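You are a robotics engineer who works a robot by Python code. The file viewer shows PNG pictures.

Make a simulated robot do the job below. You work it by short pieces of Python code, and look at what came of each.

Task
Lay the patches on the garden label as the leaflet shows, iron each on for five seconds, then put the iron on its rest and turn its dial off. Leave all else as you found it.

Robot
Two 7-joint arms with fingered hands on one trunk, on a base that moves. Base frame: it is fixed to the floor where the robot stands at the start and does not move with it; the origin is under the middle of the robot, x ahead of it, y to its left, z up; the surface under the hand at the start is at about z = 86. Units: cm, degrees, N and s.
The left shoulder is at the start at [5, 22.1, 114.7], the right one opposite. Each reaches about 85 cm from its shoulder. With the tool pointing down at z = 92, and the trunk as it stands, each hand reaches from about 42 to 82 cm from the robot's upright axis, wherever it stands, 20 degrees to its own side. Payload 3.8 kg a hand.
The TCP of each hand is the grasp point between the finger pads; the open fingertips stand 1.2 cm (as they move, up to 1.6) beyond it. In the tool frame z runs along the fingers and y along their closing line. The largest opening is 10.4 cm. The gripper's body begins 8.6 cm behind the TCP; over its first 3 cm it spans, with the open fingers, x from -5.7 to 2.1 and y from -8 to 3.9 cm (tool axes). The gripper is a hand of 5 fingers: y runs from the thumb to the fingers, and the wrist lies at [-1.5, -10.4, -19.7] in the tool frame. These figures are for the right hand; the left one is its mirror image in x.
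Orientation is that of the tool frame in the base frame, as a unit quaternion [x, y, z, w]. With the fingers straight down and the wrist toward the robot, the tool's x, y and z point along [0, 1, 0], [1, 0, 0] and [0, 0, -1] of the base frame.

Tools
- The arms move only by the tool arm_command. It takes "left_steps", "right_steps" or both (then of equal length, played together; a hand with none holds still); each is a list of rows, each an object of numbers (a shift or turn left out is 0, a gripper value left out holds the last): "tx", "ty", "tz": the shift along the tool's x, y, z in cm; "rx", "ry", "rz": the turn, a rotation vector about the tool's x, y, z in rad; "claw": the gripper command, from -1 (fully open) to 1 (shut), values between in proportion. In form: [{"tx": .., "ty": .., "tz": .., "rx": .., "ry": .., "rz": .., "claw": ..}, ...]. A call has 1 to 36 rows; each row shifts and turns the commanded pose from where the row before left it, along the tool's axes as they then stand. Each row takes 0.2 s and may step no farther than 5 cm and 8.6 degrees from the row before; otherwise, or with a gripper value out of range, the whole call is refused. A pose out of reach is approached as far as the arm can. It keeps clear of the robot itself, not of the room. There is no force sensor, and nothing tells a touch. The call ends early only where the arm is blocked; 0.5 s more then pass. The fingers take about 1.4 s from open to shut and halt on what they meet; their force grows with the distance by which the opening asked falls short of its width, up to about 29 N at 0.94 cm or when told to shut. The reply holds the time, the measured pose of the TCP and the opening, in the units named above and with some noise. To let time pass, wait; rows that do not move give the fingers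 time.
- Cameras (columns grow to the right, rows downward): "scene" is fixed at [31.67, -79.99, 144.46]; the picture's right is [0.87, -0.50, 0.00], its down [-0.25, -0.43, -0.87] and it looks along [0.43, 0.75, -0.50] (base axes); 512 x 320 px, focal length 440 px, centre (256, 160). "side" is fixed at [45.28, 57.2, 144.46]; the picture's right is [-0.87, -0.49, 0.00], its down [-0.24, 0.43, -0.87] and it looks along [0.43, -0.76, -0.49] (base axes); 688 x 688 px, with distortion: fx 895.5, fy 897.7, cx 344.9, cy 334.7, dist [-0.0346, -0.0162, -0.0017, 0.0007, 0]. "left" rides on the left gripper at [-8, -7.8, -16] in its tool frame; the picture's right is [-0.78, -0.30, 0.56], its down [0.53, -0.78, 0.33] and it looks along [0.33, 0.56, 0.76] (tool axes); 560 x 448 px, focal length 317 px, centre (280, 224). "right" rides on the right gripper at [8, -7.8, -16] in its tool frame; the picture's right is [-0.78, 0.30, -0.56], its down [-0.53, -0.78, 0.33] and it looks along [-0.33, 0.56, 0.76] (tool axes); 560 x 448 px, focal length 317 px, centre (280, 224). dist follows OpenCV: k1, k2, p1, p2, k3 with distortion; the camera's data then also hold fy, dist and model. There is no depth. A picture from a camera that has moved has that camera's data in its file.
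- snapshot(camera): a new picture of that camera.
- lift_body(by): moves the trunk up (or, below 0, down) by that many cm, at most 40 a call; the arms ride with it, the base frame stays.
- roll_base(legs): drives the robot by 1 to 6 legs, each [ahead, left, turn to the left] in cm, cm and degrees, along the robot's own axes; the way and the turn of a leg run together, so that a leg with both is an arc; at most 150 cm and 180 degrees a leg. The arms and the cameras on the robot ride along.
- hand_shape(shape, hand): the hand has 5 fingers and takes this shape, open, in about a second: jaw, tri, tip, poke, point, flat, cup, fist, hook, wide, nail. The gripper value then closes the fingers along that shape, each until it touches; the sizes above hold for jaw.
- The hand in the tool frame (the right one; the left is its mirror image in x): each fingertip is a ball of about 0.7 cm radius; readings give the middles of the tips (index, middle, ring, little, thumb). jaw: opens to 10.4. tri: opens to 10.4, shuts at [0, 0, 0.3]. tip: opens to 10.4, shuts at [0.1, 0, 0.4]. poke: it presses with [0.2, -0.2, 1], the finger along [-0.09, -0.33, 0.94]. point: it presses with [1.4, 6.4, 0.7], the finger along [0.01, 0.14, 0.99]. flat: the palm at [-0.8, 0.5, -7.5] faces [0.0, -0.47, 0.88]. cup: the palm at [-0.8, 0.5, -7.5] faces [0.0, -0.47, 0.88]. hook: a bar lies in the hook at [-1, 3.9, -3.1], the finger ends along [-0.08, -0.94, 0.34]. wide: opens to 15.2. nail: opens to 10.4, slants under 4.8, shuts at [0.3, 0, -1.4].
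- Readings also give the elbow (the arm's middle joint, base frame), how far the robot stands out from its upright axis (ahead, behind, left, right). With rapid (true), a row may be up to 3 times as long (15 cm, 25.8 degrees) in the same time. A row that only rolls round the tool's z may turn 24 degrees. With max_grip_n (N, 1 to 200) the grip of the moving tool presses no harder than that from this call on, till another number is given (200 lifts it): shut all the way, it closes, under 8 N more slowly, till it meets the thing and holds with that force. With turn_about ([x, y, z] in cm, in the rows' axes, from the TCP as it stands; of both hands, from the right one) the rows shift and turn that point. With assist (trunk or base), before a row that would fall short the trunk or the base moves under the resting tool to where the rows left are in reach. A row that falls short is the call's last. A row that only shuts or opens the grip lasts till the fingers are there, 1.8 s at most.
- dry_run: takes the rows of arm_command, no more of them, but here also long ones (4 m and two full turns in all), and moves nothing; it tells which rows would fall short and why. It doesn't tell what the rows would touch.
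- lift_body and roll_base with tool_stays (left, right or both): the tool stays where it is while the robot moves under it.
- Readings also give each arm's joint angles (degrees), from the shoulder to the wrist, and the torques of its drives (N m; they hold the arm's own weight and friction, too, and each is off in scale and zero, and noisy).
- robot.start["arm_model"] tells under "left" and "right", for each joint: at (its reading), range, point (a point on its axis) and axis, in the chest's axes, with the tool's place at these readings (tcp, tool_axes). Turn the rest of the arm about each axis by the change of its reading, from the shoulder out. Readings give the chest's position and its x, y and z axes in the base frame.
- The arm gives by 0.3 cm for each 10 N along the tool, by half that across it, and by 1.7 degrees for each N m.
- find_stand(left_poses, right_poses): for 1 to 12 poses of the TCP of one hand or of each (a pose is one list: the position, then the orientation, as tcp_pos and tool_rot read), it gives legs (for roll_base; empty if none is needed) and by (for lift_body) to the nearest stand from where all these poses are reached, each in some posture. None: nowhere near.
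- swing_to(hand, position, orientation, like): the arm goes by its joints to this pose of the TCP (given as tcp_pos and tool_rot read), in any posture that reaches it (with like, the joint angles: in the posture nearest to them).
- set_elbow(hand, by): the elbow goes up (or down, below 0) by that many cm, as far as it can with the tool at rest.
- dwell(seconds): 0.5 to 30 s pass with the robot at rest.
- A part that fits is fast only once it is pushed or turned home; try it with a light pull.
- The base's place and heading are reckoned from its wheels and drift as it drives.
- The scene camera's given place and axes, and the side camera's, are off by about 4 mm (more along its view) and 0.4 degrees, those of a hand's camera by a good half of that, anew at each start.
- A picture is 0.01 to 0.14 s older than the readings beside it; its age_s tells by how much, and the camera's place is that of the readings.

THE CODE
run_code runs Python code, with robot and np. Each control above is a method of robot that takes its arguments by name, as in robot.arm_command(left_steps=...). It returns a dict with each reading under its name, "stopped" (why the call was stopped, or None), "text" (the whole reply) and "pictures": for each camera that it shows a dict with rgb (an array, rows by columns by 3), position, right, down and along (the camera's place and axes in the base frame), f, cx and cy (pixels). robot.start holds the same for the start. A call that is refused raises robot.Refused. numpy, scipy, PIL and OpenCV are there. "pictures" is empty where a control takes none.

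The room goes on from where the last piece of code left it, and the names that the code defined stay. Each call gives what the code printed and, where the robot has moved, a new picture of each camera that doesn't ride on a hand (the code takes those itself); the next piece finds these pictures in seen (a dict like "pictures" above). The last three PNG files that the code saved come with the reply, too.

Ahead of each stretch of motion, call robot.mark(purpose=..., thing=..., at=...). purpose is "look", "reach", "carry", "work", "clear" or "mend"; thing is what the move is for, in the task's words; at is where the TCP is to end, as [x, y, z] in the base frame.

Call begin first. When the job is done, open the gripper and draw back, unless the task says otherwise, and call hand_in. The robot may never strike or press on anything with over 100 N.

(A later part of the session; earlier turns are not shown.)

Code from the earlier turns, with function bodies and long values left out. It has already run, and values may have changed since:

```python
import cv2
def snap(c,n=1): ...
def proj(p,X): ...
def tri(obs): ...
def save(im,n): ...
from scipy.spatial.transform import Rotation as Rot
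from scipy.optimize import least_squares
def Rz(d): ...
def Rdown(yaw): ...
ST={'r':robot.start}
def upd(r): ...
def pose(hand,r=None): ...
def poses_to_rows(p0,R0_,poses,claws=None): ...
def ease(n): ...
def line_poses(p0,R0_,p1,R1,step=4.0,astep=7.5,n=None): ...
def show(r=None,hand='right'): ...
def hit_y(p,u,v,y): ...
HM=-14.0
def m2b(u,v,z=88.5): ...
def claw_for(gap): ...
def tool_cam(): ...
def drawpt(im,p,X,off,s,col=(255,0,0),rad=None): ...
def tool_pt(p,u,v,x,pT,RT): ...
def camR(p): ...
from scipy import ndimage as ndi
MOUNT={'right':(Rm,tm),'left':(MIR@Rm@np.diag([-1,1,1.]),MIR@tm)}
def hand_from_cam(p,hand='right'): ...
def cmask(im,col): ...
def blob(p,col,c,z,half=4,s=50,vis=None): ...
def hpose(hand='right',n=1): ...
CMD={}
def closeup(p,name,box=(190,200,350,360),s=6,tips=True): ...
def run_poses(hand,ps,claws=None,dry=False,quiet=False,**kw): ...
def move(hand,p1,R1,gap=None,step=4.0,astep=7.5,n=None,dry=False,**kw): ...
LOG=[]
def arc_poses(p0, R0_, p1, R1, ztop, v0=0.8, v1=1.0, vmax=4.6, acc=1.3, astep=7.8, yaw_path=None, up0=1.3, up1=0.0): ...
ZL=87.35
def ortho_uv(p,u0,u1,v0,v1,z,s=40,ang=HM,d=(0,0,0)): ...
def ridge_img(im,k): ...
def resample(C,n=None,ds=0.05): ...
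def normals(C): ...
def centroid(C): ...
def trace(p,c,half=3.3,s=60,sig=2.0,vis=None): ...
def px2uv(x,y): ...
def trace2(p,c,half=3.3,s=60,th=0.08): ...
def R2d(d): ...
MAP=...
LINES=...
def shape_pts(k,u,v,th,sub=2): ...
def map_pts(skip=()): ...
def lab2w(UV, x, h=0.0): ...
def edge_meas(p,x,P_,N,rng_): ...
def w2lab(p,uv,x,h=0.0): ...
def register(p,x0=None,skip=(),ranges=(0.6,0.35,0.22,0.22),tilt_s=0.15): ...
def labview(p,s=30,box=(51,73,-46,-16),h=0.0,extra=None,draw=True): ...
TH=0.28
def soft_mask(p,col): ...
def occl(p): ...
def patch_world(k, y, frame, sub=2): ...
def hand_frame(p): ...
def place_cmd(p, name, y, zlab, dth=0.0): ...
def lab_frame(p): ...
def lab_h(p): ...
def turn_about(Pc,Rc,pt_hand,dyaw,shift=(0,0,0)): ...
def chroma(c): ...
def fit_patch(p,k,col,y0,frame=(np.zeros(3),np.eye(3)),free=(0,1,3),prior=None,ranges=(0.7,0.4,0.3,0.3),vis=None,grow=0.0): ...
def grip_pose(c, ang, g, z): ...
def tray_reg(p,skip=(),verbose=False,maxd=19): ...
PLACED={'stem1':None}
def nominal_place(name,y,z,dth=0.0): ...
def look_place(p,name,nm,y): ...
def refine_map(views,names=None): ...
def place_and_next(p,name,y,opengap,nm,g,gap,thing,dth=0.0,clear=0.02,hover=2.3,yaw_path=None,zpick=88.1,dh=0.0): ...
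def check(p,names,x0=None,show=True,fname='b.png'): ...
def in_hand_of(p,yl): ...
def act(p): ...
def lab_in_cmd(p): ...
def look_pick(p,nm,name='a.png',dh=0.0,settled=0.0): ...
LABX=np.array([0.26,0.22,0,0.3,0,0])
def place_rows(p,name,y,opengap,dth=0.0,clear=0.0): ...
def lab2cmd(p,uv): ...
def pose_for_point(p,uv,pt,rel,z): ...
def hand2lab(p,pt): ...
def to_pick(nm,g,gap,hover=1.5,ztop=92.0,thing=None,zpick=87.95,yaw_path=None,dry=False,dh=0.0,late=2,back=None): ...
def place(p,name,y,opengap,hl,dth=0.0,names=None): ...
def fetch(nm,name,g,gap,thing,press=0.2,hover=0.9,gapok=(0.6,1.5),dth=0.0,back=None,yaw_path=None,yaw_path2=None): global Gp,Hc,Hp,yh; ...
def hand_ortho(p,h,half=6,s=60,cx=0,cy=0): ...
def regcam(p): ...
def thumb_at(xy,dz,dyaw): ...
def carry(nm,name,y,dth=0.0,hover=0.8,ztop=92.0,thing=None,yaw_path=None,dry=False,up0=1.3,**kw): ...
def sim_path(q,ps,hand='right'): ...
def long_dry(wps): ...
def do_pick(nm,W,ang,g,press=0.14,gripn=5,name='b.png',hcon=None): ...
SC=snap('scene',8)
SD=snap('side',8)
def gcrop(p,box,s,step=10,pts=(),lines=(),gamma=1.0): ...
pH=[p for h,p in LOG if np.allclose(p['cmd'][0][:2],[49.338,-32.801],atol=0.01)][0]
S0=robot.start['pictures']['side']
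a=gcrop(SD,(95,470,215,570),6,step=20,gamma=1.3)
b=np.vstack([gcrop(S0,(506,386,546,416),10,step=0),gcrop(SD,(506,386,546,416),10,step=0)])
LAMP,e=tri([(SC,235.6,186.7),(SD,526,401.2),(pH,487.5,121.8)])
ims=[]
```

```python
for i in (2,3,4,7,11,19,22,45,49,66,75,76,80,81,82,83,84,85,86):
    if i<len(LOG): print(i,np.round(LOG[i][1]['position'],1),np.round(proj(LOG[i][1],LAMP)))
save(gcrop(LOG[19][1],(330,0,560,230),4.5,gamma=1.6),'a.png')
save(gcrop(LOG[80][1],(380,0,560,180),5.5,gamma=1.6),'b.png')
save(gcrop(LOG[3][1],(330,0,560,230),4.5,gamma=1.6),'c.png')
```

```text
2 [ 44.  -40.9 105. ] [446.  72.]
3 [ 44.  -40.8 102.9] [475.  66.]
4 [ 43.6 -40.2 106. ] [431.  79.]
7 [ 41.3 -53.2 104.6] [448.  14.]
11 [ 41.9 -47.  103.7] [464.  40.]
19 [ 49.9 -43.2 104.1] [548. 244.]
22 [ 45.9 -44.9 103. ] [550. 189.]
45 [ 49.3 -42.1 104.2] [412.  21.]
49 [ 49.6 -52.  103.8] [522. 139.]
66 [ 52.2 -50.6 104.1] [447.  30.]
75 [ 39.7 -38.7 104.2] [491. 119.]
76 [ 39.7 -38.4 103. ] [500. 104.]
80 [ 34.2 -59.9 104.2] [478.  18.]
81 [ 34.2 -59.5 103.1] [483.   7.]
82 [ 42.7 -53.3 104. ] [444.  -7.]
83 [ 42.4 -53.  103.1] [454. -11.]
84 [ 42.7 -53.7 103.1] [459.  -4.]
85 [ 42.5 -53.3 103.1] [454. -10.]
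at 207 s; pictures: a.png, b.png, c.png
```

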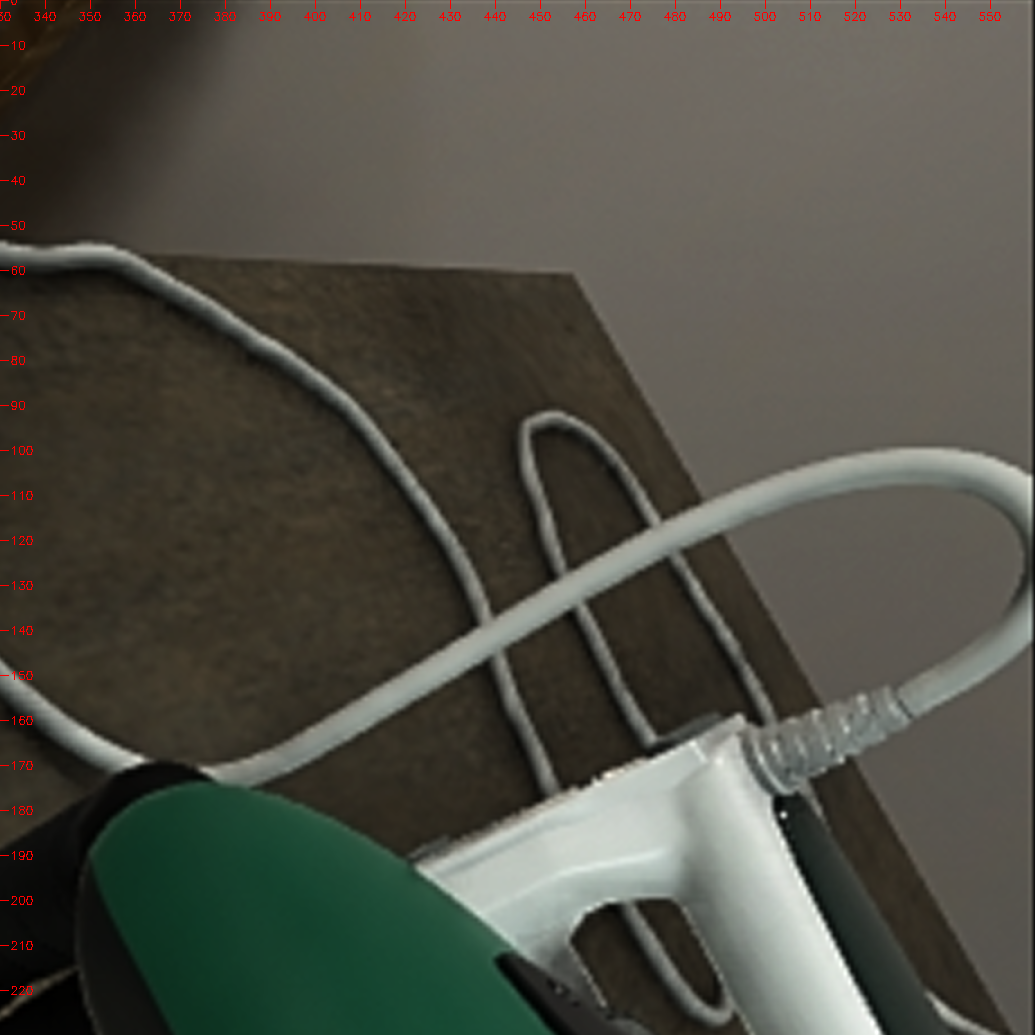

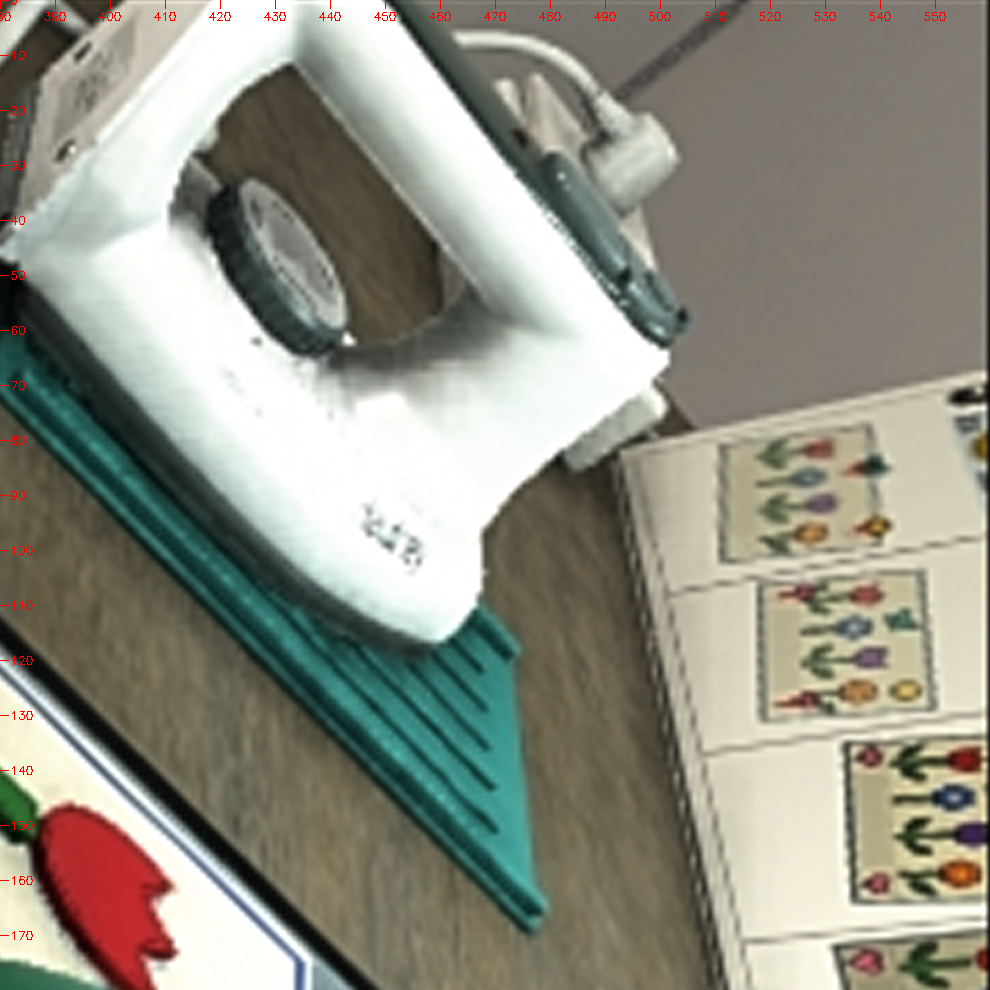

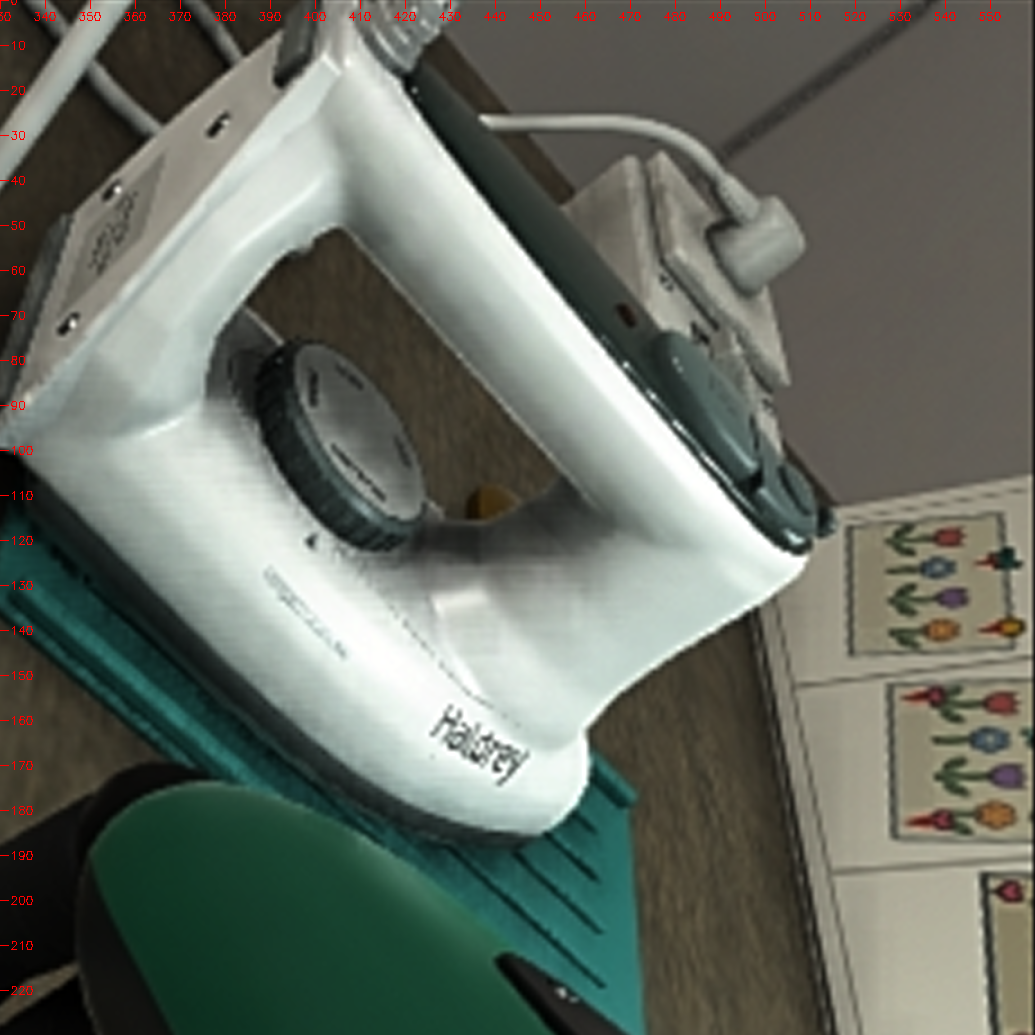

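```python
P_,N_,ids_=map_pts(list(PLACED)); print(set(ids_), P_.min(0),P_.max(0))
W_=lab2w(P_,LABX)
save(gcrop(SC,(160,260,320,320),7,pts=W_[::6]),'a.png')
save(gcrop(SD,(560,280,688,440),6,pts=W_[::6]),'b.png')
```

```text
{np.str_('ground'), np.str_('sign'), np.str_('bn'), np.str_('bl'), np.str_('bf'), np.str_('br')} [ 52.528 -44.328] [ 71.539 -17.364]
at 207 s; pictures: a.png, b.png
```

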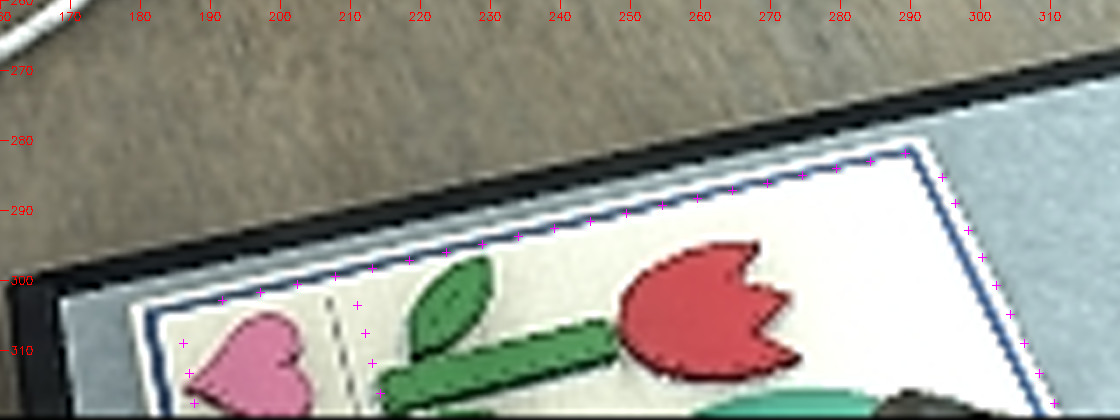

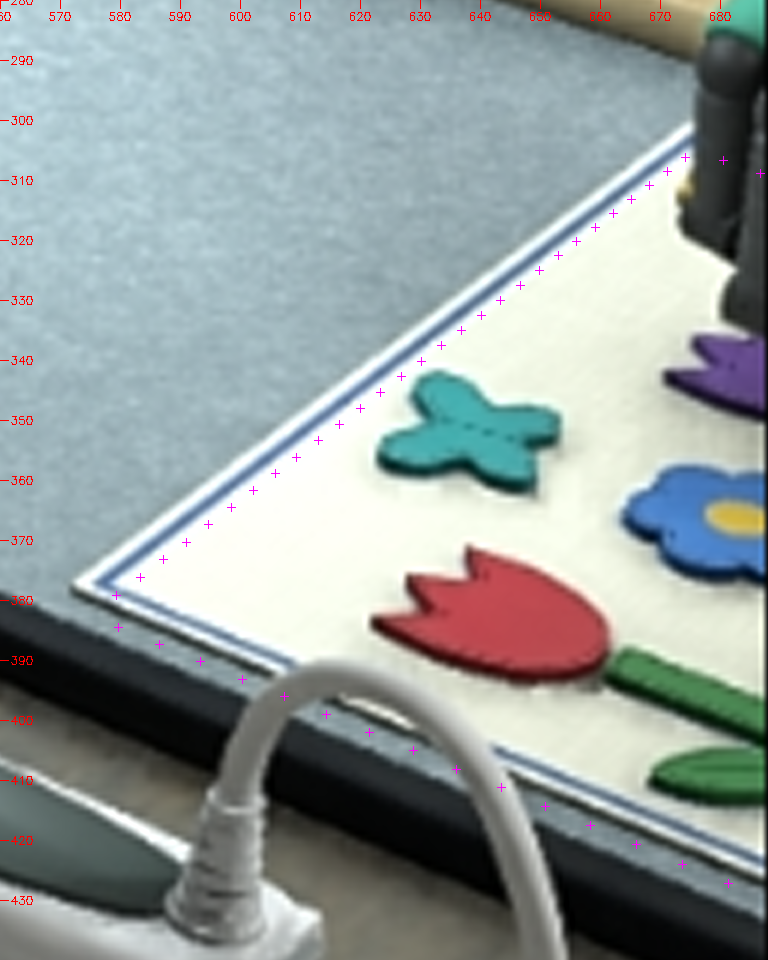

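```python
print(LINES)
def adj(p,x):
    q_={k_:v_ for k_,v_ in p.items() if k_ not in('ridge','ok')};Rm=Rot.from_rotvec(np.radians(x[3:6])).as_matrix()
    q_['position']=np.array(p['position'])+x[:3]
    for k_ in('right','down','along'): q_[k_]=Rm@np.array(p[k_])
    return q_
def linter(a,b):
    a=np.array(LINES[a]);b=np.array(LINES[b]);t=np.linalg.solve(np.c_[a[2:]-a[:2],b[:2]-b[2:]],b[:2]-a[:2]);return a[:2]+t[0]*(a[2:]-a[:2])
cams={'SC':SC,'SD':SD,'H':LOG[75][1],'3':LOG[3][1],'80':LOG[80][1],'19':LOG[19][1]}
obs={'lamp':{'H':(487.3,121.8),'3':(469.1,70.0),'80':(474.5,25.1),'SD':(526,401.4),'SC':(235.6,186.6)},
'st':{'H':(402.4,82.9),'3':(378.4,27.8),'SD':(601.6,462.4)},
'sl':{'H':(377.6,89.8),'3':(354.9,42.2),'80':(395.1,9.3),'SD':(581.2,506.4)},
'sr':{'H':(370.2,122.7),'3':(345.1,71.8),'80':(392,27.3),'SD':(610.6,476.4)},
'ptr':{'H':(419.8,165.3),'3':(399.3,120.2),'80':(426.5,62),'SC':(234.1,220.7)},
'knob':{'H':(527.8,162.4),'3':(513.6,115.8),'80':(503.8,57.8),'SD':(468.6,373),'SC':(267.2,178.5)},
'rfl':{'H':(482.2,208.2),'3':(470,177.1),'80':(473.3,118.2),'SC':(299.4,193.5)},
'rfr':{'80':(478.2,165.1),'SD':(419.4,391.4)},
'dial':{'SD':(532.8,449.6),'SC':(230.1,207.5)}}
known=[(lab2w([linter('bl','bf')],LABX)[0],{'SD':(577.0,377.2),'SC':(290.3,281.3),'80':(434.3,174.0)}),
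       (lab2w([linter('bl','bn')],LABX)[0],{'SC':(181.3,305.0)}),
       (lab2w([PLACED['blue'][:2]],LABX,TH)[0],{'SD':(683,366.2)})]
names=list(obs);cn=list(cams)
X0=np.array([tri([(cams[c],*uv) for c,uv in obs[n].items()])[0] for n in names])
def f(z):
    cs={c:adj(cams[c],z[6*i:6*i+6]) for i,c in enumerate(cn)};X=z[6*len(cn):].reshape(-1,3);r=[]
    for n,x in zip(names,X):
        for c,uv in obs[n].items(): r+=list((proj(cs[c],x)-uv)/0.5)
    for x,o in known:
        for c,uv in o.items(): r+=list((proj(cs[c],x)-uv)/0.6)
    for i,c in enumerate(cn):
        s_=(0.7,0.5) if c in('SC','SD') else (0.12,0.15)
        r+=list(z[6*i:6*i+3]/s_[0])+list(z[6*i+3:6*i+6]/s_[1])
    return np.array(r)
s=least_squares(f,np.r_[np.zeros(6*len(cn)),X0.ravel()],loss='soft_l1');z=s.x
CORR={c:z[6*i:6*i+6] for i,c in enumerate(cn)};FP=dict(zip(names,z[6*len(cn):].reshape(-1,3)))
print(CORR);print(np.round(s.fun[:80],1))
for n in names: print(n,FP[n],'uv',Rz(-HM)@FP[n])
CS={c:adj(cams[c],CORR[c]) for c in cn}
```

```text
{'ground': [np.float64(56.68491126543605), np.float64(-18.40000010535038), np.float64(56.69059785390303), np.float64(-43.30000036059698)], 'sign': [np.float64(53.42340211606447), np.float64(-23.299999973338533), np.float64(53.4228350214684), np.float64(-38.399999984269435)], 'bn': [np.float64(52.53099965345325), np.float64(-17.80000003572345), np.float64(52.52792710646389), np.float64(-44.00000006794885)], 'bf': [np.float64(71.48075385204295), np.float64(-17.79997997277651), np.float64(71.53936620202332), np.float64(-43.99999229520125)], 'bl': [np.float64(52.9999980348849), np.float64(-17.36358263201321), np.float64(71.00000409894736), np.float64(-17.39746628428437)], 'br': [np.float64(52.999995360369766), np.float64(-44.328317382482155), np.float64(70.99999698616725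), np.float64(-44.32804166045984)]}
{'SC': array([ 0.74 ,  0.571, -0.476, -0.128,  0.168, -0.222]), 'SD': array([ 0.53 , -0.471, -1.634, -0.219,  0.017, -0.115]), 'H': array([-0.022, -0.   ,  0.038,  0.044, -0.026,  0.054]), '3': array([ 0.011, -0.081,  0.111,  0.019, -0.093, -0.128]), '80': array([-0.017,  0.086,  0.18 ,  0.163, -0.107,  0.167]), '19': array([ 0., -0., -0.,  0., -0., -0.])}
[-0.   0.4  0.2 -0.2 -0.4 -0.1  0.1  0.1  0.4 -0.4 -0.   0.1 -0.2 -0.2 -0.2 -0.2 -0.2 -0.1  0.1 -0.2  0.1  0.4 -0.  -0.1  0.  -0.2 -0.   0.3 -0.2 -0.3 -0.1
 -0.1 -0.2  0.1 -0.   0.1  0.2 -0.2 -0.  -0.3  0.7 -0.1  0.  -0.2  0.5  0.2  0.1  1.4  0.1  1.6 -0.2 -0.5  0.2  0.9 -0.1 -0.4  0.1  0.  -0.2 -0.1 -0.1 -0.2
 -0.2 -0.2 -0.5  0.3  0.6 -0.6 -0.2 -0.3  0.5 -0.1  0.2 -0.1 -0.1  0.3  1.1  0.8 -0.7 -0.3]
lamp [ 65.486 -13.791  95.564] uv [66.877  2.461 95.564]
st [ 57.3   -12.061  92.547] uv [58.516  2.16  92.547]
sl [57.907 -9.228 89.186] uv [58.419  5.055 89.186]
sr [ 56.707 -14.885  89.204] uv [58.623 -0.724 89.204]
ptr [ 63.541 -16.455  89.555] uv [65.634 -0.594 89.555]
knob [ 71.975 -15.188  95.934] uv [73.511  2.676 95.934]
rfl [ 83.106 -11.409  86.4  ] uv [83.397  9.035 86.4  ]
rfr [ 80.844 -23.562  86.302] uv [84.143 -3.304 86.302]
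dial [ 64.158 -13.456  90.606] uv [65.507  2.465 90.606]
at 207 s; pictures: none, as the robot has not moved
```

```python
IH=-12.0;IO=np.array([64.16,-13.48,0.0])
def i2w(X,O=None,h=None): return np.asarray(X,float)@Rz(IH if h is None else h).T+(IO if O is None else O)
def w2i(X): return (np.asarray(X,float)-IO)@Rz(IH)
for n in names: print(n,w2i(FP[n]))
def planeview(p,fn,r0,r1,s,gamma=1.0,grid=1,lines=()):
    # fn(A,B)->world ; cols A from r0[0] to r0[1]; rows B from r1[1] down to r1[0]
    A=r0[0]+np.arange(int((r0[1]-r0[0])*s))/s;B=r1[1]-np.arange(int((r1[1]-r1[0])*s))/s
    AA,BB=np.meshgrid(A,B);uv=proj(p,fn(AA,BB)).astype(np.float32)
    src=p['rgb'] if gamma==1 else (255*(p['rgb']/255.)**gamma).astype(np.uint8)
    im=cv2.remap(src,uv[...,0],uv[...,1],cv2.INTER_CUBIC)
    for a in np.arange(np.ceil(r0[0]),r0[1],grid):
        c=int(round((a-r0[0])*s));cv2.putText(im,f'{a:g}',(c-8,12),0,0.38,(255,0,0),1)
        for b in np.arange(np.ceil(r1[0]),r1[1],grid):
            r=int(round((r1[1]-b)*s));cv2.circle(im,(c,r),1,(255,0,0),-1)
    for b in np.arange(np.ceil(r1[0]),r1[1],grid):
        cv2.putText(im,f'{b:g}',(0,int(round((r1[1]-b)*s))+4),0,0.38,(255,0,0),1)
    for i,L in enumerate(lines):
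        L=np.asarray(L);q_=np.c_[(L[:,0]-r0[0])*s,(r1[1]-L[:,1])*s];cv2.polylines(im,[np.round(q_*16).astype(np.int32)],False,[(255,255,0),(255,0,255),(0,255,0),(0,128,255)][i%4],1,shift=4)
    return im
mid=lambda A,B:i2w(np.stack([A,0*A,B],-1))
top=lambda z:(lambda A,B:i2w(np.stack([A,B,0*A+z],-1)))
for c in cn: print(c,w2i(CS[c]['position']))
save(np.vstack([planeview(CS['80'],mid,(-10,14),(84,98),38,1.6),planeview(CS['SD'],mid,(-10,14),(84,98),38)]),'a.png')
save(np.vstack([planeview(CS['SD'],top(86.5),(-10,22),(-1,9),36),planeview(CS['SC'],top(86.5),(-10,22),(-9,1),36,1.3),planeview(CS['80'],top(86.5),(-10,22),(-9,1),36,1.0)]),'b.png')
save(np.hstack([planeview(CS[c],top(90.6),(-4,4),(-4,4),50,g_) for c,g_ in (('SD',1),('3',1.2),('SC',1.3))]),'c.png')
```

```text
lamp [ 1.361 -0.028 95.564]
st [-7.005 -0.038 92.547]
sl [-7.001  2.859 89.186]
sr [-6.998 -2.924 89.204]
ptr [ 0.013 -3.039 89.555]
knob [ 7.999 -0.046 95.934]
rfl [18.101  5.965 86.4  ]
rfr [18.415 -6.393 86.302]
dial [-0.007  0.023 90.606]
SC [-17.347 -71.1   143.984]
SD [-32.546  64.859 142.826]
H [-18.708 -29.74  104.218]
3 [-14.036 -30.976 103.001]
80 [-19.743 -51.535 104.35 ]
19 [ -7.807 -32.002 104.13 ]
at 207 s; pictures: a.png, b.png, c.png
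```

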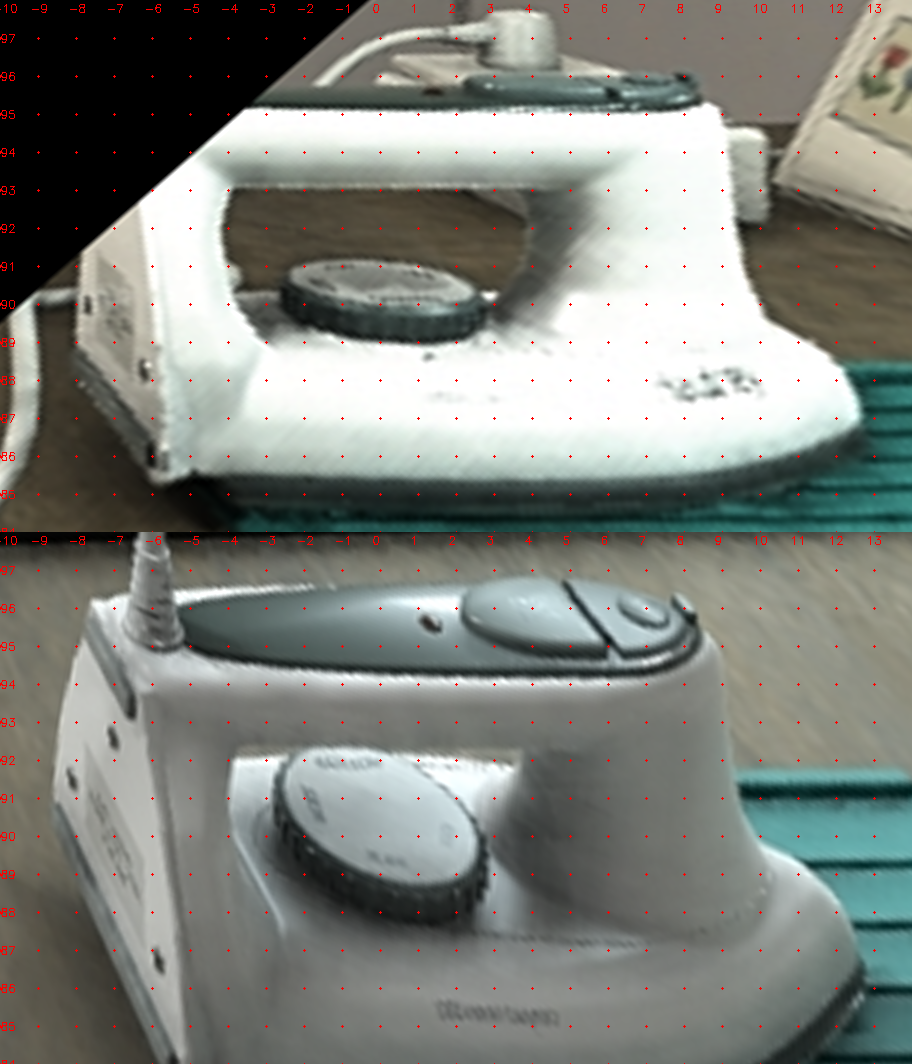

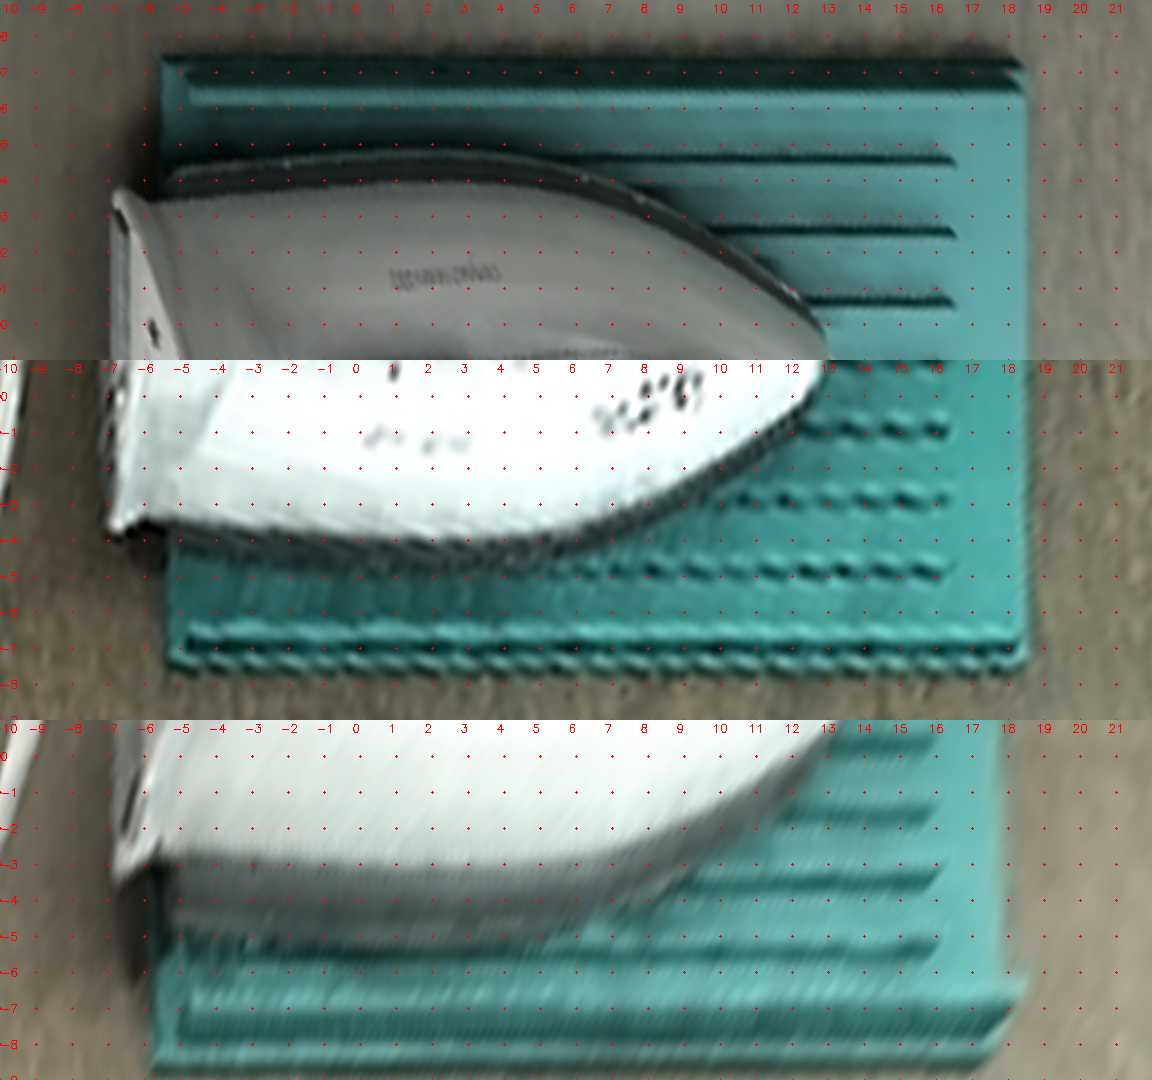

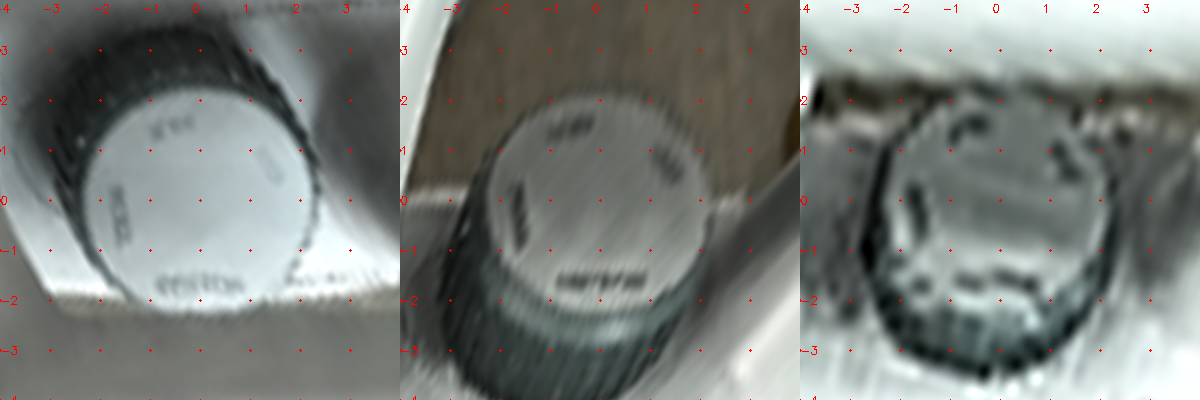

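```python
print(ZL, TH)
PLACED['purple']=np.array([MAP['purple'][1]+0.11,MAP['purple'][2]+0.1,TH/2,MAP['purple'][3]-2,0,0])
PLACED['stem1']=np.array([60.05,-21.29,TH/2,MAP['stem1'][3]+1,0,0])
for n_,y in PLACED.items(): print(n_,np.round(y[[0,1,3]]-np.array(MAP[n_][1:]),2),end='; ')
half=np.array([[-5.2,3.95],[-3,4.25],[0,4.5],[2,4.55],[4,4.45],[6,4.0],[8,3.2],[10,2.0],[12,0.5],[12.5,0.0]])
SOLE=np.vstack([half,half[-2::-1]*[1,-1]])[::-1]
E=np.roll(SOLE,-1,0)-SOLE;NS=np.c_[E[:,1],-E[:,0]];NS/=np.linalg.norm(NS,axis=1)[:,None];DS=(NS*SOLE).sum(1)
assert (DS>0).all()
from scipy.spatial import ConvexHull
PP={}
for n_,y in PLACED.items():
    X=shape_pts(MAP[n_][0],y[0],y[1],y[3],1)[0];X=X[ConvexHull(X).vertices];PP[n_]=X[::max(1,len(X)//24)]
def margin(X,s_): 
    L=(X-s_[:2])@R2d(s_[2]);return (DS[None]-L@NS.T).min(1)
from scipy.optimize import differential_evolution as de, minimize
def bestspot(group,hr=(-40,40)):
    X=np.vstack([PP[n_] for n_ in group]);c=X.mean(0)
    r=de(lambda s_:-margin(X,s_).min()+0.002*abs(s_[2]),[(c[0]-7,c[0]+3),(c[1]-5,c[1]+5),hr],seed=1,tol=1e-4,maxiter=80,polish=False);return r.x,margin(X,r.x).min()
print()
for g in (['heart1','leaf1','stem1','leaf2','red'],['stem2','blue','fly'],['stem2','blue','fly','leaf3'],['stem2','blue','fly','leaf3','stem3'],['leaf3','stem3','leaf4','purple'],['stem3','leaf4','purple','sun'],['leaf4','purple','sun'],['leaf3','stem3','leaf4','purple','sun'],['heart2','stem4','leaf5','orange'],['heart2','stem4','leaf5','orange','leaf4'],['heart2','stem4','leaf5','orange','sun'],['stem4','leaf5','orange','sun'],['heart2','leaf4','stem3','leaf3'],['heart2','leaf4','stem3','purple']):
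    s_,m=bestspot(g);print(g,np.round(s_,2),round(m,2))
```

```text
87.35 0.28
stem1 [0.2  0.04 1.  ]; stem3 [0.01 0.03 0.24]; stem2 [-0.03 -0.13  0.87]; stem4 [-0.05  0.18 -0.25]; leaf1 [0.09 0.01 6.  ]; leaf2 [-0.    0.14 -2.51]; leaf3 [ 0.   -0.02 -2.89]; leaf4 [-0.    0.07  1.65]; leaf5 [ 0.07 -0.07 -4.08]; red [ 0.03  0.2  -1.65]; blue [-0.08  0.01 -2.36]; purple [ 0.11  0.1  -2.  ]; orange [ 0.11 -0.1   0.51]; sun [ 0.13 -0.04  0.42]; fly [-0.   -0.05 -1.44]; heart1 [ 0.01  0.   -0.17]; heart2 [-0.    0.09  0.92]; 
['heart1', 'leaf1', 'stem1', 'leaf2', 'red'] [ 57.71 -21.74   4.28] 0.71
['stem2', 'blue', 'fly'] [ 61.63 -25.96 -10.29] 0.98
['stem2', 'blue', 'fly', 'leaf3'] [ 61.59 -28.91  12.73] 0.77
['stem2', 'blue', 'fly', 'leaf3', 'stem3'] [ 60.89 -30.4   20.44] 0.09
['leaf3', 'stem3', 'leaf4', 'purple'] [ 59.08 -34.     0.68] 1.38
['stem3', 'leaf4', 'purple', 'sun'] [ 62.87 -34.71 -40.  ] 0.06
['leaf4', 'purple', 'sun'] [ 63.91 -35.39 -36.35] 0.2
['leaf3', 'stem3', 'leaf4', 'purple', 'sun'] [ 62.75 -34.65 -40.  ] 0.03
['heart2', 'stem4', 'leaf5', 'orange'] [ 56.82 -40.88   3.73] 1.4
['heart2', 'stem4', 'leaf5', 'orange', 'leaf4'] [ 56.76 -39.14  -4.79] 0.16
['heart2', 'stem4', 'leaf5', 'orange', 'sun'] [ 58.86 -39.34  -8.44] -0.2
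['stem4', 'leaf5', 'orange', 'sun'] [ 61.33 -41.96   8.8 ] 1.2
['heart2', 'leaf4', 'stem3', 'leaf3'] [ 55.99 -37.87  40.  ] 0.48
['heart2', 'leaf4', 'stem3', 'purple'] [ 56.99 -37.83  24.8 ] 0.0
at 207 s; pictures: none, as the robot has not moved
```

```python
pl=hpose('left',2);print(pl['hand'],pose('left'),pl['tips'],pl['gap'])
print({k_:v_ for k_,v_ in ST['r'].items() if k_ not in('pictures','text')})
save(pl['rgb'],'a.png')
```

```text
(array([ 39.823,  -4.7  , 106.132]), array([[ 0.94 ,  0.342,  0.002],
       [ 0.342, -0.94 ,  0.001],
       [ 0.002, -0.   , -1.   ]])) (array([ 39.69,  -4.61, 105.97]), array([[ 0.939,  0.343,  0.   ],
       [ 0.343, -0.939,  0.   ],
       [ 0.   ,  0.   , -1.   ]])) [[-0.65  5.8   0.22]
 [ 1.12  5.94  0.48]
 [ 2.8   6.03  0.05]
 [ 4.31  5.72 -1.98]
 [-0.01 -5.92  0.2 ]] 10.38
{'stopped': None, 'clock': 206.8, 'left_tcp_pos': [39.69, -4.61, 105.97], 'left_tool_rot': [0.985, 0.174, 0.0, 0.0], 'left_finger_gap': 10.38, 'left_shape': 'jaw', 'left_fingertips': [[-0.65, 5.8, 0.22], [1.12, 5.94, 0.48], [2.8, 6.03, 0.05], [4.31, 5.72, -1.98], [-0.01, -5.92, 0.2]], 'left_joint angles': [7.3, 63.5, 37.8, 121.0, 111.2, -106.3, -36.3], 'left_joint torques': [6.66, 10.61, 5.89, 1.76, 0.35, 0.59, -0.06], 'left_elbow': [13.88, 10.48, 103.35], 'right_tcp_pos': [52.19, -47.73, 87.2], 'right_tool_rot': [0.123, 0.992, -0.001, -0.003], 'right_finger_gap': 1.79, 'right_shape': 'nail', 'right_fingertips': [[0.3, 1.68, -1.29], [-0.76, -0.34, -4.79], [-2.46, -0.58, -5.8], [-3.72, -0.8, -6.34], [0.1, -1.78, -1.54]], 'right_joint angles': [77.4, 55.6, -79.1, 110.5, 93.1, -54.3, -27.0], 'right_joint torques': [13.45, 1.36, 8.1, 1.62, 0.23, 0.64, -0.03], 'right_elbow': [29.78, -83.07, 108.4], "right joints allow a turn about the tool's z of": [170.0, -160.0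], 'trunk travel left (down, up)': [-22.5, 23.1], 'robot x, y, heading': [6.82, -38.57, 0.5], 'stands out': [52.2, 35.1, 56.0, 51.6], 'chest position': [7.71, -38.61, 115.23], 'chest axes': [[0.9902, 0.0022, -0.1398], [-0.0023, 1.0, -0.0001], [0.1398, 0.0004, 0.9902]]}
at 207 s; pictures: a.png
```

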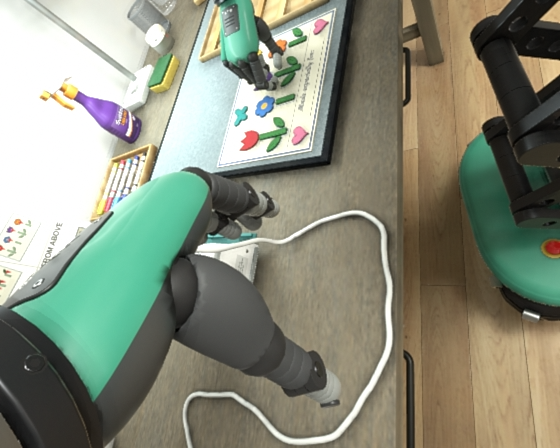

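```python
print([ (j['range']) for j in robot.start['arm_model']['left']['joints']] if 'joints' in robot.start['arm_model']['left'] else robot.start['arm_model']['left'])
CMD['left']=(np.array([39.75,-4.66,106.03]),Rdown(-70.0))
GA=0.0;GZ=93.5
Pg=i2w([GA,0,GZ]);Rg=Rdown(IH-90)
SP={'c1':(57.6,-21.55,2.0),'c2':(61.4,-27.4,0.0),'c3':(60.3,-34.0,0.0),'c4':(56.8,-41.0,0.0),'c5':(65.3,-40.7,0.0)}
for n_,s_ in SP.items(): print(n_,{k_:(round(margin(X,np.array(s_)).min(),1),round(margin(X,np.array(s_)).max(),1)) for k_,X in PP.items() if margin(X,np.array(s_)).max()>-0.2})
def spot_tcp(s_,z):
    W=lab2w([np.array(s_[:2])+R2d(s_[2])@[GA,0]],LABX)[0];W[2]=z;return W,Rdown(HM+LABX[3]+s_[2]-90)
seq=[(Pg+[0,0,10],Rg),(Pg,Rg),(Pg+[0,0,4],Rg)]
for n_,s_ in SP.items(): seq+=[spot_tcp(s_,97),spot_tcp(s_,94.8),spot_tcp(s_,97)]
seq+=[(Pg+[0,0,4],Rg),(Pg,Rg)]
print(run_poses('left',seq,dry=True))
for k_ in (2,5,14,17): print(run_poses('left',seq[:k_],dry=True))
```

```text
{'at': [77.53, 29.54, -38.46, 107.58, 45.36, -112.05, 45.82], 'range': [[-66.0, 170.0], [-23.0, 147.0], [-147.0, 147.0], [2.0, 144.0], [-164.0, 164.0], [-115.0, 115.0], [-172.0, 172.0]], 'point': [[3.97, 15.22, 0.02], [3.97, 22.12, 0.02], [11.41, 26.44, -1.62], [30.16, 34.92, -3.39], [34.97, 28.85, 4.29], [39.2, 14.02, 20.4], [43.1, 14.02, 16.52]], 'axis': [[0.0, -1.0, 0.0001], [0.2157, 0.0001, 0.9765], [-0.8495, -0.4931, 0.1876], [0.2429, -0.6813, -0.6905], [-0.1899, 0.6647, -0.7226], [-0.5061, -0.6969, -0.5081], [-0.7085, 0.0, 0.7058]], 'slides': [False, False, False, False, False, False, False], 'tcp': [52.33, 12.52, 2.35], 'tool_axes': [[0.0, 1.0, -0.0001], [0.99, 0.0, 0.1411], [0.1411, -0.0001, -0.99]]}
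c1 {'stem1': (np.float64(3.4), np.float64(4.4)), 'leaf1': (np.float64(1.0), np.float64(3.5)), 'leaf2': (np.float64(1.5), np.float64(4.0)), 'red': (np.float64(0.6), np.float64(3.7)), 'blue': (np.float64(-4.2), np.float64(0.0)), 'heart1': (np.float64(0.7), np.float64(3.4))}
c2 {'stem2': (np.float64(0.9), np.float64(4.4)), 'leaf2': (np.float64(-1.1), np.float64(1.5)), 'leaf3': (np.float64(-1.4), np.float64(1.0)), 'red': (np.float64(-3.8), np.float64(0.1)), 'blue': (np.float64(2.1), np.float64(4.1)), 'purple': (np.float64(-4.1), np.float64(-0.1)), 'fly': (np.float64(0.7), np.float64(3.1))}
c3 {'stem3': (np.float64(2.0), np.float64(4.5)), 'leaf3': (np.float64(1.3), np.float64(3.4)), 'leaf4': (np.float64(1.4), np.float64(3.4)), 'blue': (np.float64(-4.0), np.float64(0.3)), 'purple': (np.float64(1.8), np.float64(4.3)), 'orange': (np.float64(-4.1), np.float64(0.2))}
c4 {'stem4': (np.float64(3.0), np.float64(4.3)), 'leaf4': (np.float64(-1.6), np.float64(0.6)), 'leaf5': (np.float64(1.7), np.float64(4.3)), 'orange': (np.float64(0.9), np.float64(4.0)), 'sun': (np.float64(-1.6), np.float64(1.2)), 'heart2': (np.float64(1.5), np.float64(4.2))}
c5 {'stem4': (np.float64(-3.1), np.float64(0.7)), 'leaf4': (np.float64(-2.1), np.float64(0.4)), 'leaf5': (np.float64(-1.9), np.float64(0.4)), 'orange': (np.float64(1.3), np.float64(3.9)), 'sun': (np.float64(2.6), np.float64(4.4))}
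left hand would fall short: row 10, 12, 13, 14, 15, 16, 17, 18, 19 (row 10: the arm would meet the other arm; short by 1.2 cm and 0.0 degrees; another posture of the arm reaches the last pose; with assist the robot looks for a place from which the rows are in reach)
left fingertips at the last pose, as now bent (base frame): [[62.3, -19.0, 93.3], [64.0, -19.4, 93.2], [65.6, -19.9, 93.6], [67.1, -19.9, 95.5], [65.3, -7.7, 93.4]]
every row is in reach
left fingertips at the last pose, as now bent (base frame): [[62.3, -19.0, 93.3], [64.0, -19.4, 93.2], [65.6, -19.9, 93.6], [67.1, -19.9, 95.5], [65.3, -7.6, 93.4]]
every row is in reach
left fingertips at the last pose, as now bent (base frame): [[49.1, -40.2, 94.5], [50.8, -40.7, 94.4], [52.4, -41.1, 94.8], [54.0, -41.1, 96.8], [52.1, -28.9, 94.6]]
left hand would fall short: row 10, 12, 13, 14 (row 10: the arm would meet the other arm; short by 1.2 cm and 0.0 degrees; the last pose is in reach with the trunk moved by 5.0 cm; with assist the robot looks for a place from which the rows are in reach)
left fingertips at the last pose, as now bent (base frame): [[43.6, -58.9, 94.5], [45.2, -59.4, 94.4], [46.8, -59.9, 94.8], [48.4, -59.9, 96.8], [46.9, -47.6, 94.6]]
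left hand would fall short: row 10, 12, 13, 14, 15, 16, 17 (row 10: the arm would meet the other arm; short by 1.2 cm and 0.0 degrees; the last pose is in reach with the trunk moved by 5.0 cm; with assist the robot looks for a place from which the rows are in reach)
left fingertips at the last pose, as now bent (base frame): [[51.9, -60.6, 94.6], [53.5, -61.1, 94.5], [55.2, -61.6, 94.9], [56.7, -61.6, 96.8], [55.3, -49.4, 94.7]]
at 207 s; pictures: scene, side
```

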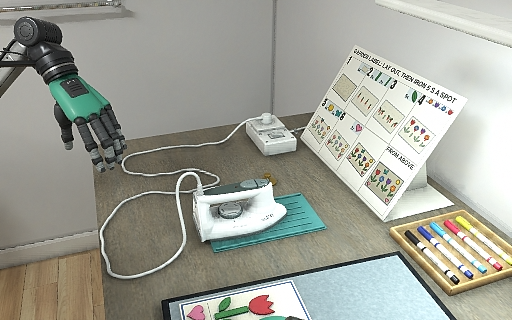

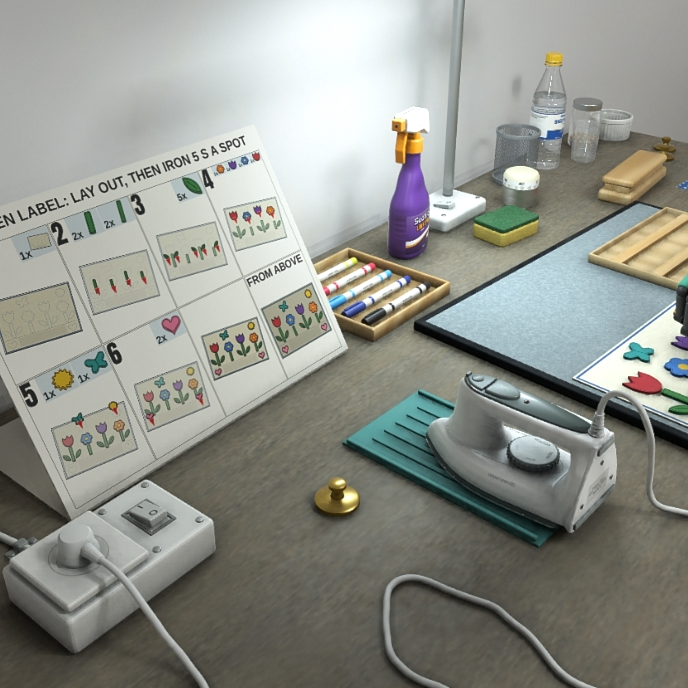

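```python
HP=np.array([(245,365),(262,335),(275,320),(300,260),(315,235),(345,185),(375,172),(410,182),(470,240),(560,310),(560,448),(440,448),(430,385),(400,350),(330,385),(285,380)],np.int32)
hm=np.ones((448,560),np.uint8);cv2.fillPoly(hm,[HP],0);hm[[0,-1]]=0;hm[:,[0,-1]]=0;hd=ndi.distance_transform_edt(hm)
def fake_cam(hand,P,R):
    Rc=R@MOUNT[hand][0];return dict(position=P+R@MOUNT[hand][1],right=Rc[:,0],down=Rc[:,1],along=Rc[:,2],f=317.0,cx=280.0,cy=224.0)
pp=LOG[-1][1];fc=fake_cam('right',*pp['hand']);print(fc['position']-pp['position'],fc['along']-pp['along'],fc['right']-pp['right'])
G=lab2w([(u_,v_) for u_ in np.linspace(52,72,5) for v_ in np.linspace(-17,-45,6)],LABX)
res=[]
for u_ in range(46,72,3):
  for v_ in (-58,-61,-64,-67):
    for z_ in (93,96,99):
      for yw in range(0,90,10):
        P=m2b(u_,v_,z_);fc=fake_cam('right',np.array(P),Rdown(yw));uv=proj(fc,G)
        d=ndi.map_coordinates(hd,[uv[:,1],uv[:,0]],order=1,cval=0)
        res.append(((d>8).mean(),d.min(),u_,v_,z_,yw))
res.sort(reverse=True)
for r_ in res[:25]: print(np.round(r_,2))
```

```text
[0. 0. 0.] [ 0. -0.  0.] [ 0. -0. -0.]
[  1.    12.53  67.   -58.    99.    80.  ]
[  0.97   5.72  67.   -61.    99.    80.  ]
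[  0.97   2.75  64.   -64.    99.    80.  ]
[  0.97   0.    70.   -58.    99.    80.  ]
[  0.97   0.    67.   -58.    96.    80.  ]
[  0.97   0.    67.   -64.    99.    80.  ]
[  0.97   0.    64.   -58.    99.    70.  ]
[  0.97   0.    61.   -64.    99.    70.  ]
[  0.93   5.88  64.   -67.    99.    80.  ]
[  0.93   1.57  61.   -61.    99.    70.  ]
[  0.93   0.    70.   -61.    99.    80.  ]
[  0.93   0.    70.   -64.    99.    80.  ]
[  0.93   0.    67.   -61.    96.    80.  ]
[  0.93   0.    67.   -67.    99.    80.  ]
[  0.93   0.    64.   -58.    99.    80.  ]
[  0.93   0.    64.   -58.    96.    80.  ]
[  0.93   0.    64.   -61.    99.    80.  ]
[  0.93   0.    64.   -61.    99.    70.  ]
[  0.93   0.    64.   -64.    96.    80.  ]
[  0.93   0.    61.   -58.    99.    70.  ]
[  0.93   0.    61.   -64.    99.    80.  ]
[  0.93   0.    61.   -64.    96.    80.  ]
[  0.93   0.    61.   -67.    99.    80.  ]
[  0.93   0.    58.   -58.    99.    60.  ]
[  0.93   0.    58.   -61.    99.    70.  ]
at 207 s; pictures: none, as the robot has not moved
```

```python
def clean(rows):
    for r_ in rows:
        for k_ in ('tx','ty','tz','rx','ry','rz'):
            if abs(r_[k_])<1e-7: r_[k_]=0.0
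    return rows
def run_both(psL,psR,clL=None,clR=None,dry=False,**kw):
    n=max(len(psL),len(psR));psL=psL+[psL[-1]]*(n-len(psL));psR=psR+[psR[-1]]*(n-len(psR))
    clL=(clL or [])+[None]*(n-len(clL or []));clR=(clR or [])+[None]*(n-len(clR or []))
    rl=clean(poses_to_rows(*CMD['left'],psL,clL));rr=clean(poses_to_rows(*CMD['right'],psR,clR))
    if dry: return robot.dry_run(left_steps=rl,right_steps=rr)['text']
    upd(robot.arm_command(left_steps=rl,right_steps=rr,**kw));CMD['left']=psL[-1];CMD['right']=psR[-1];out=[]
    for h in('left','right'):
        p=hpose(h,3);p['cmd']=CMD[h];p['read']=pose(h);LOG.append((h,p));out.append(p);P,R=p['hand']
        print(h,f"t={ST['r']['clock']} cmd {CMD[h][0]} err cam {P-CMD[h][0]} read {p['read'][0]-CMD[h][0]} rot {np.degrees(Rot.from_matrix(R@CMD[h][1].T).as_rotvec())} gap {p['gap']} q={ST['r'][h+'_joint angles']}")
    return out
PR=np.array(m2b(66,-60,99));RR_=Rdown(77)
psR=arc_poses(*CMD['right'],PR,RR_,97,v0=0.7,v1=1.2,up0=1.6)
psL=arc_poses(*CMD['left'],Pg+[0,0,5.5],Rg,108.5,v0=1.2,v1=0.8,up0=0,up1=2.0)
print(len(psR),len(psL));print([np.round(w2i(a),1) for a,b in psL])
t_=run_both(psL,psR,dry=True);print(t_[:300])
print(run_both(seq,[(PR,RR_)],dry=True))
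```

```text
11 11
[array([-25.3,   3.5, 107. ]), array([-23.8,   3.3, 107.6]), array([-21. ,   2.9, 108. ]), array([-17. ,   2.4, 108.2]), array([-12.8,   1.8, 108.2]), array([ -8.5,   1.2, 107.9]), array([ -4.3,   0.6, 107.1]), array([ -0.8,   0.1, 104.8]), array([ -0. ,   0. , 101.7]), array([ 0. ,  0. , 99.7]), array([ 0.,  0., 99.])]
every row is in reach
left fingertips at the last pose, as now bent (base frame): [[62.3, -19.0, 98.8], [63.9, -19.4, 98.7], [65.6, -19.9, 99.1], [67.1, -19.9, 101.0], [65.3, -7.7, 98.9]]
right fingertips at the last pose, as now bent (base frame): [[49.7, -72.5, 100.1], [50.3, -74.8, 103.6], [51.9,
every row is in reach
left fingertips at the last pose, as now bent (base frame): [[62.3, -19.0, 93.3], [64.0, -19.4, 93.2], [65.6, -19.9, 93.6], [67.1, -19.9, 95.5], [65.3, -7.7, 93.4]]
right fingertips at the last pose, as now bent (base frame): [[49.7, -72.5, 100.2], [50.3, -74.8, 103.7], [51.9, -75.3, 104.7], [53.0, -75.8, 105.3], [49.0, -75.9, 100.4]]
at 207 s; pictures: scene, side
```

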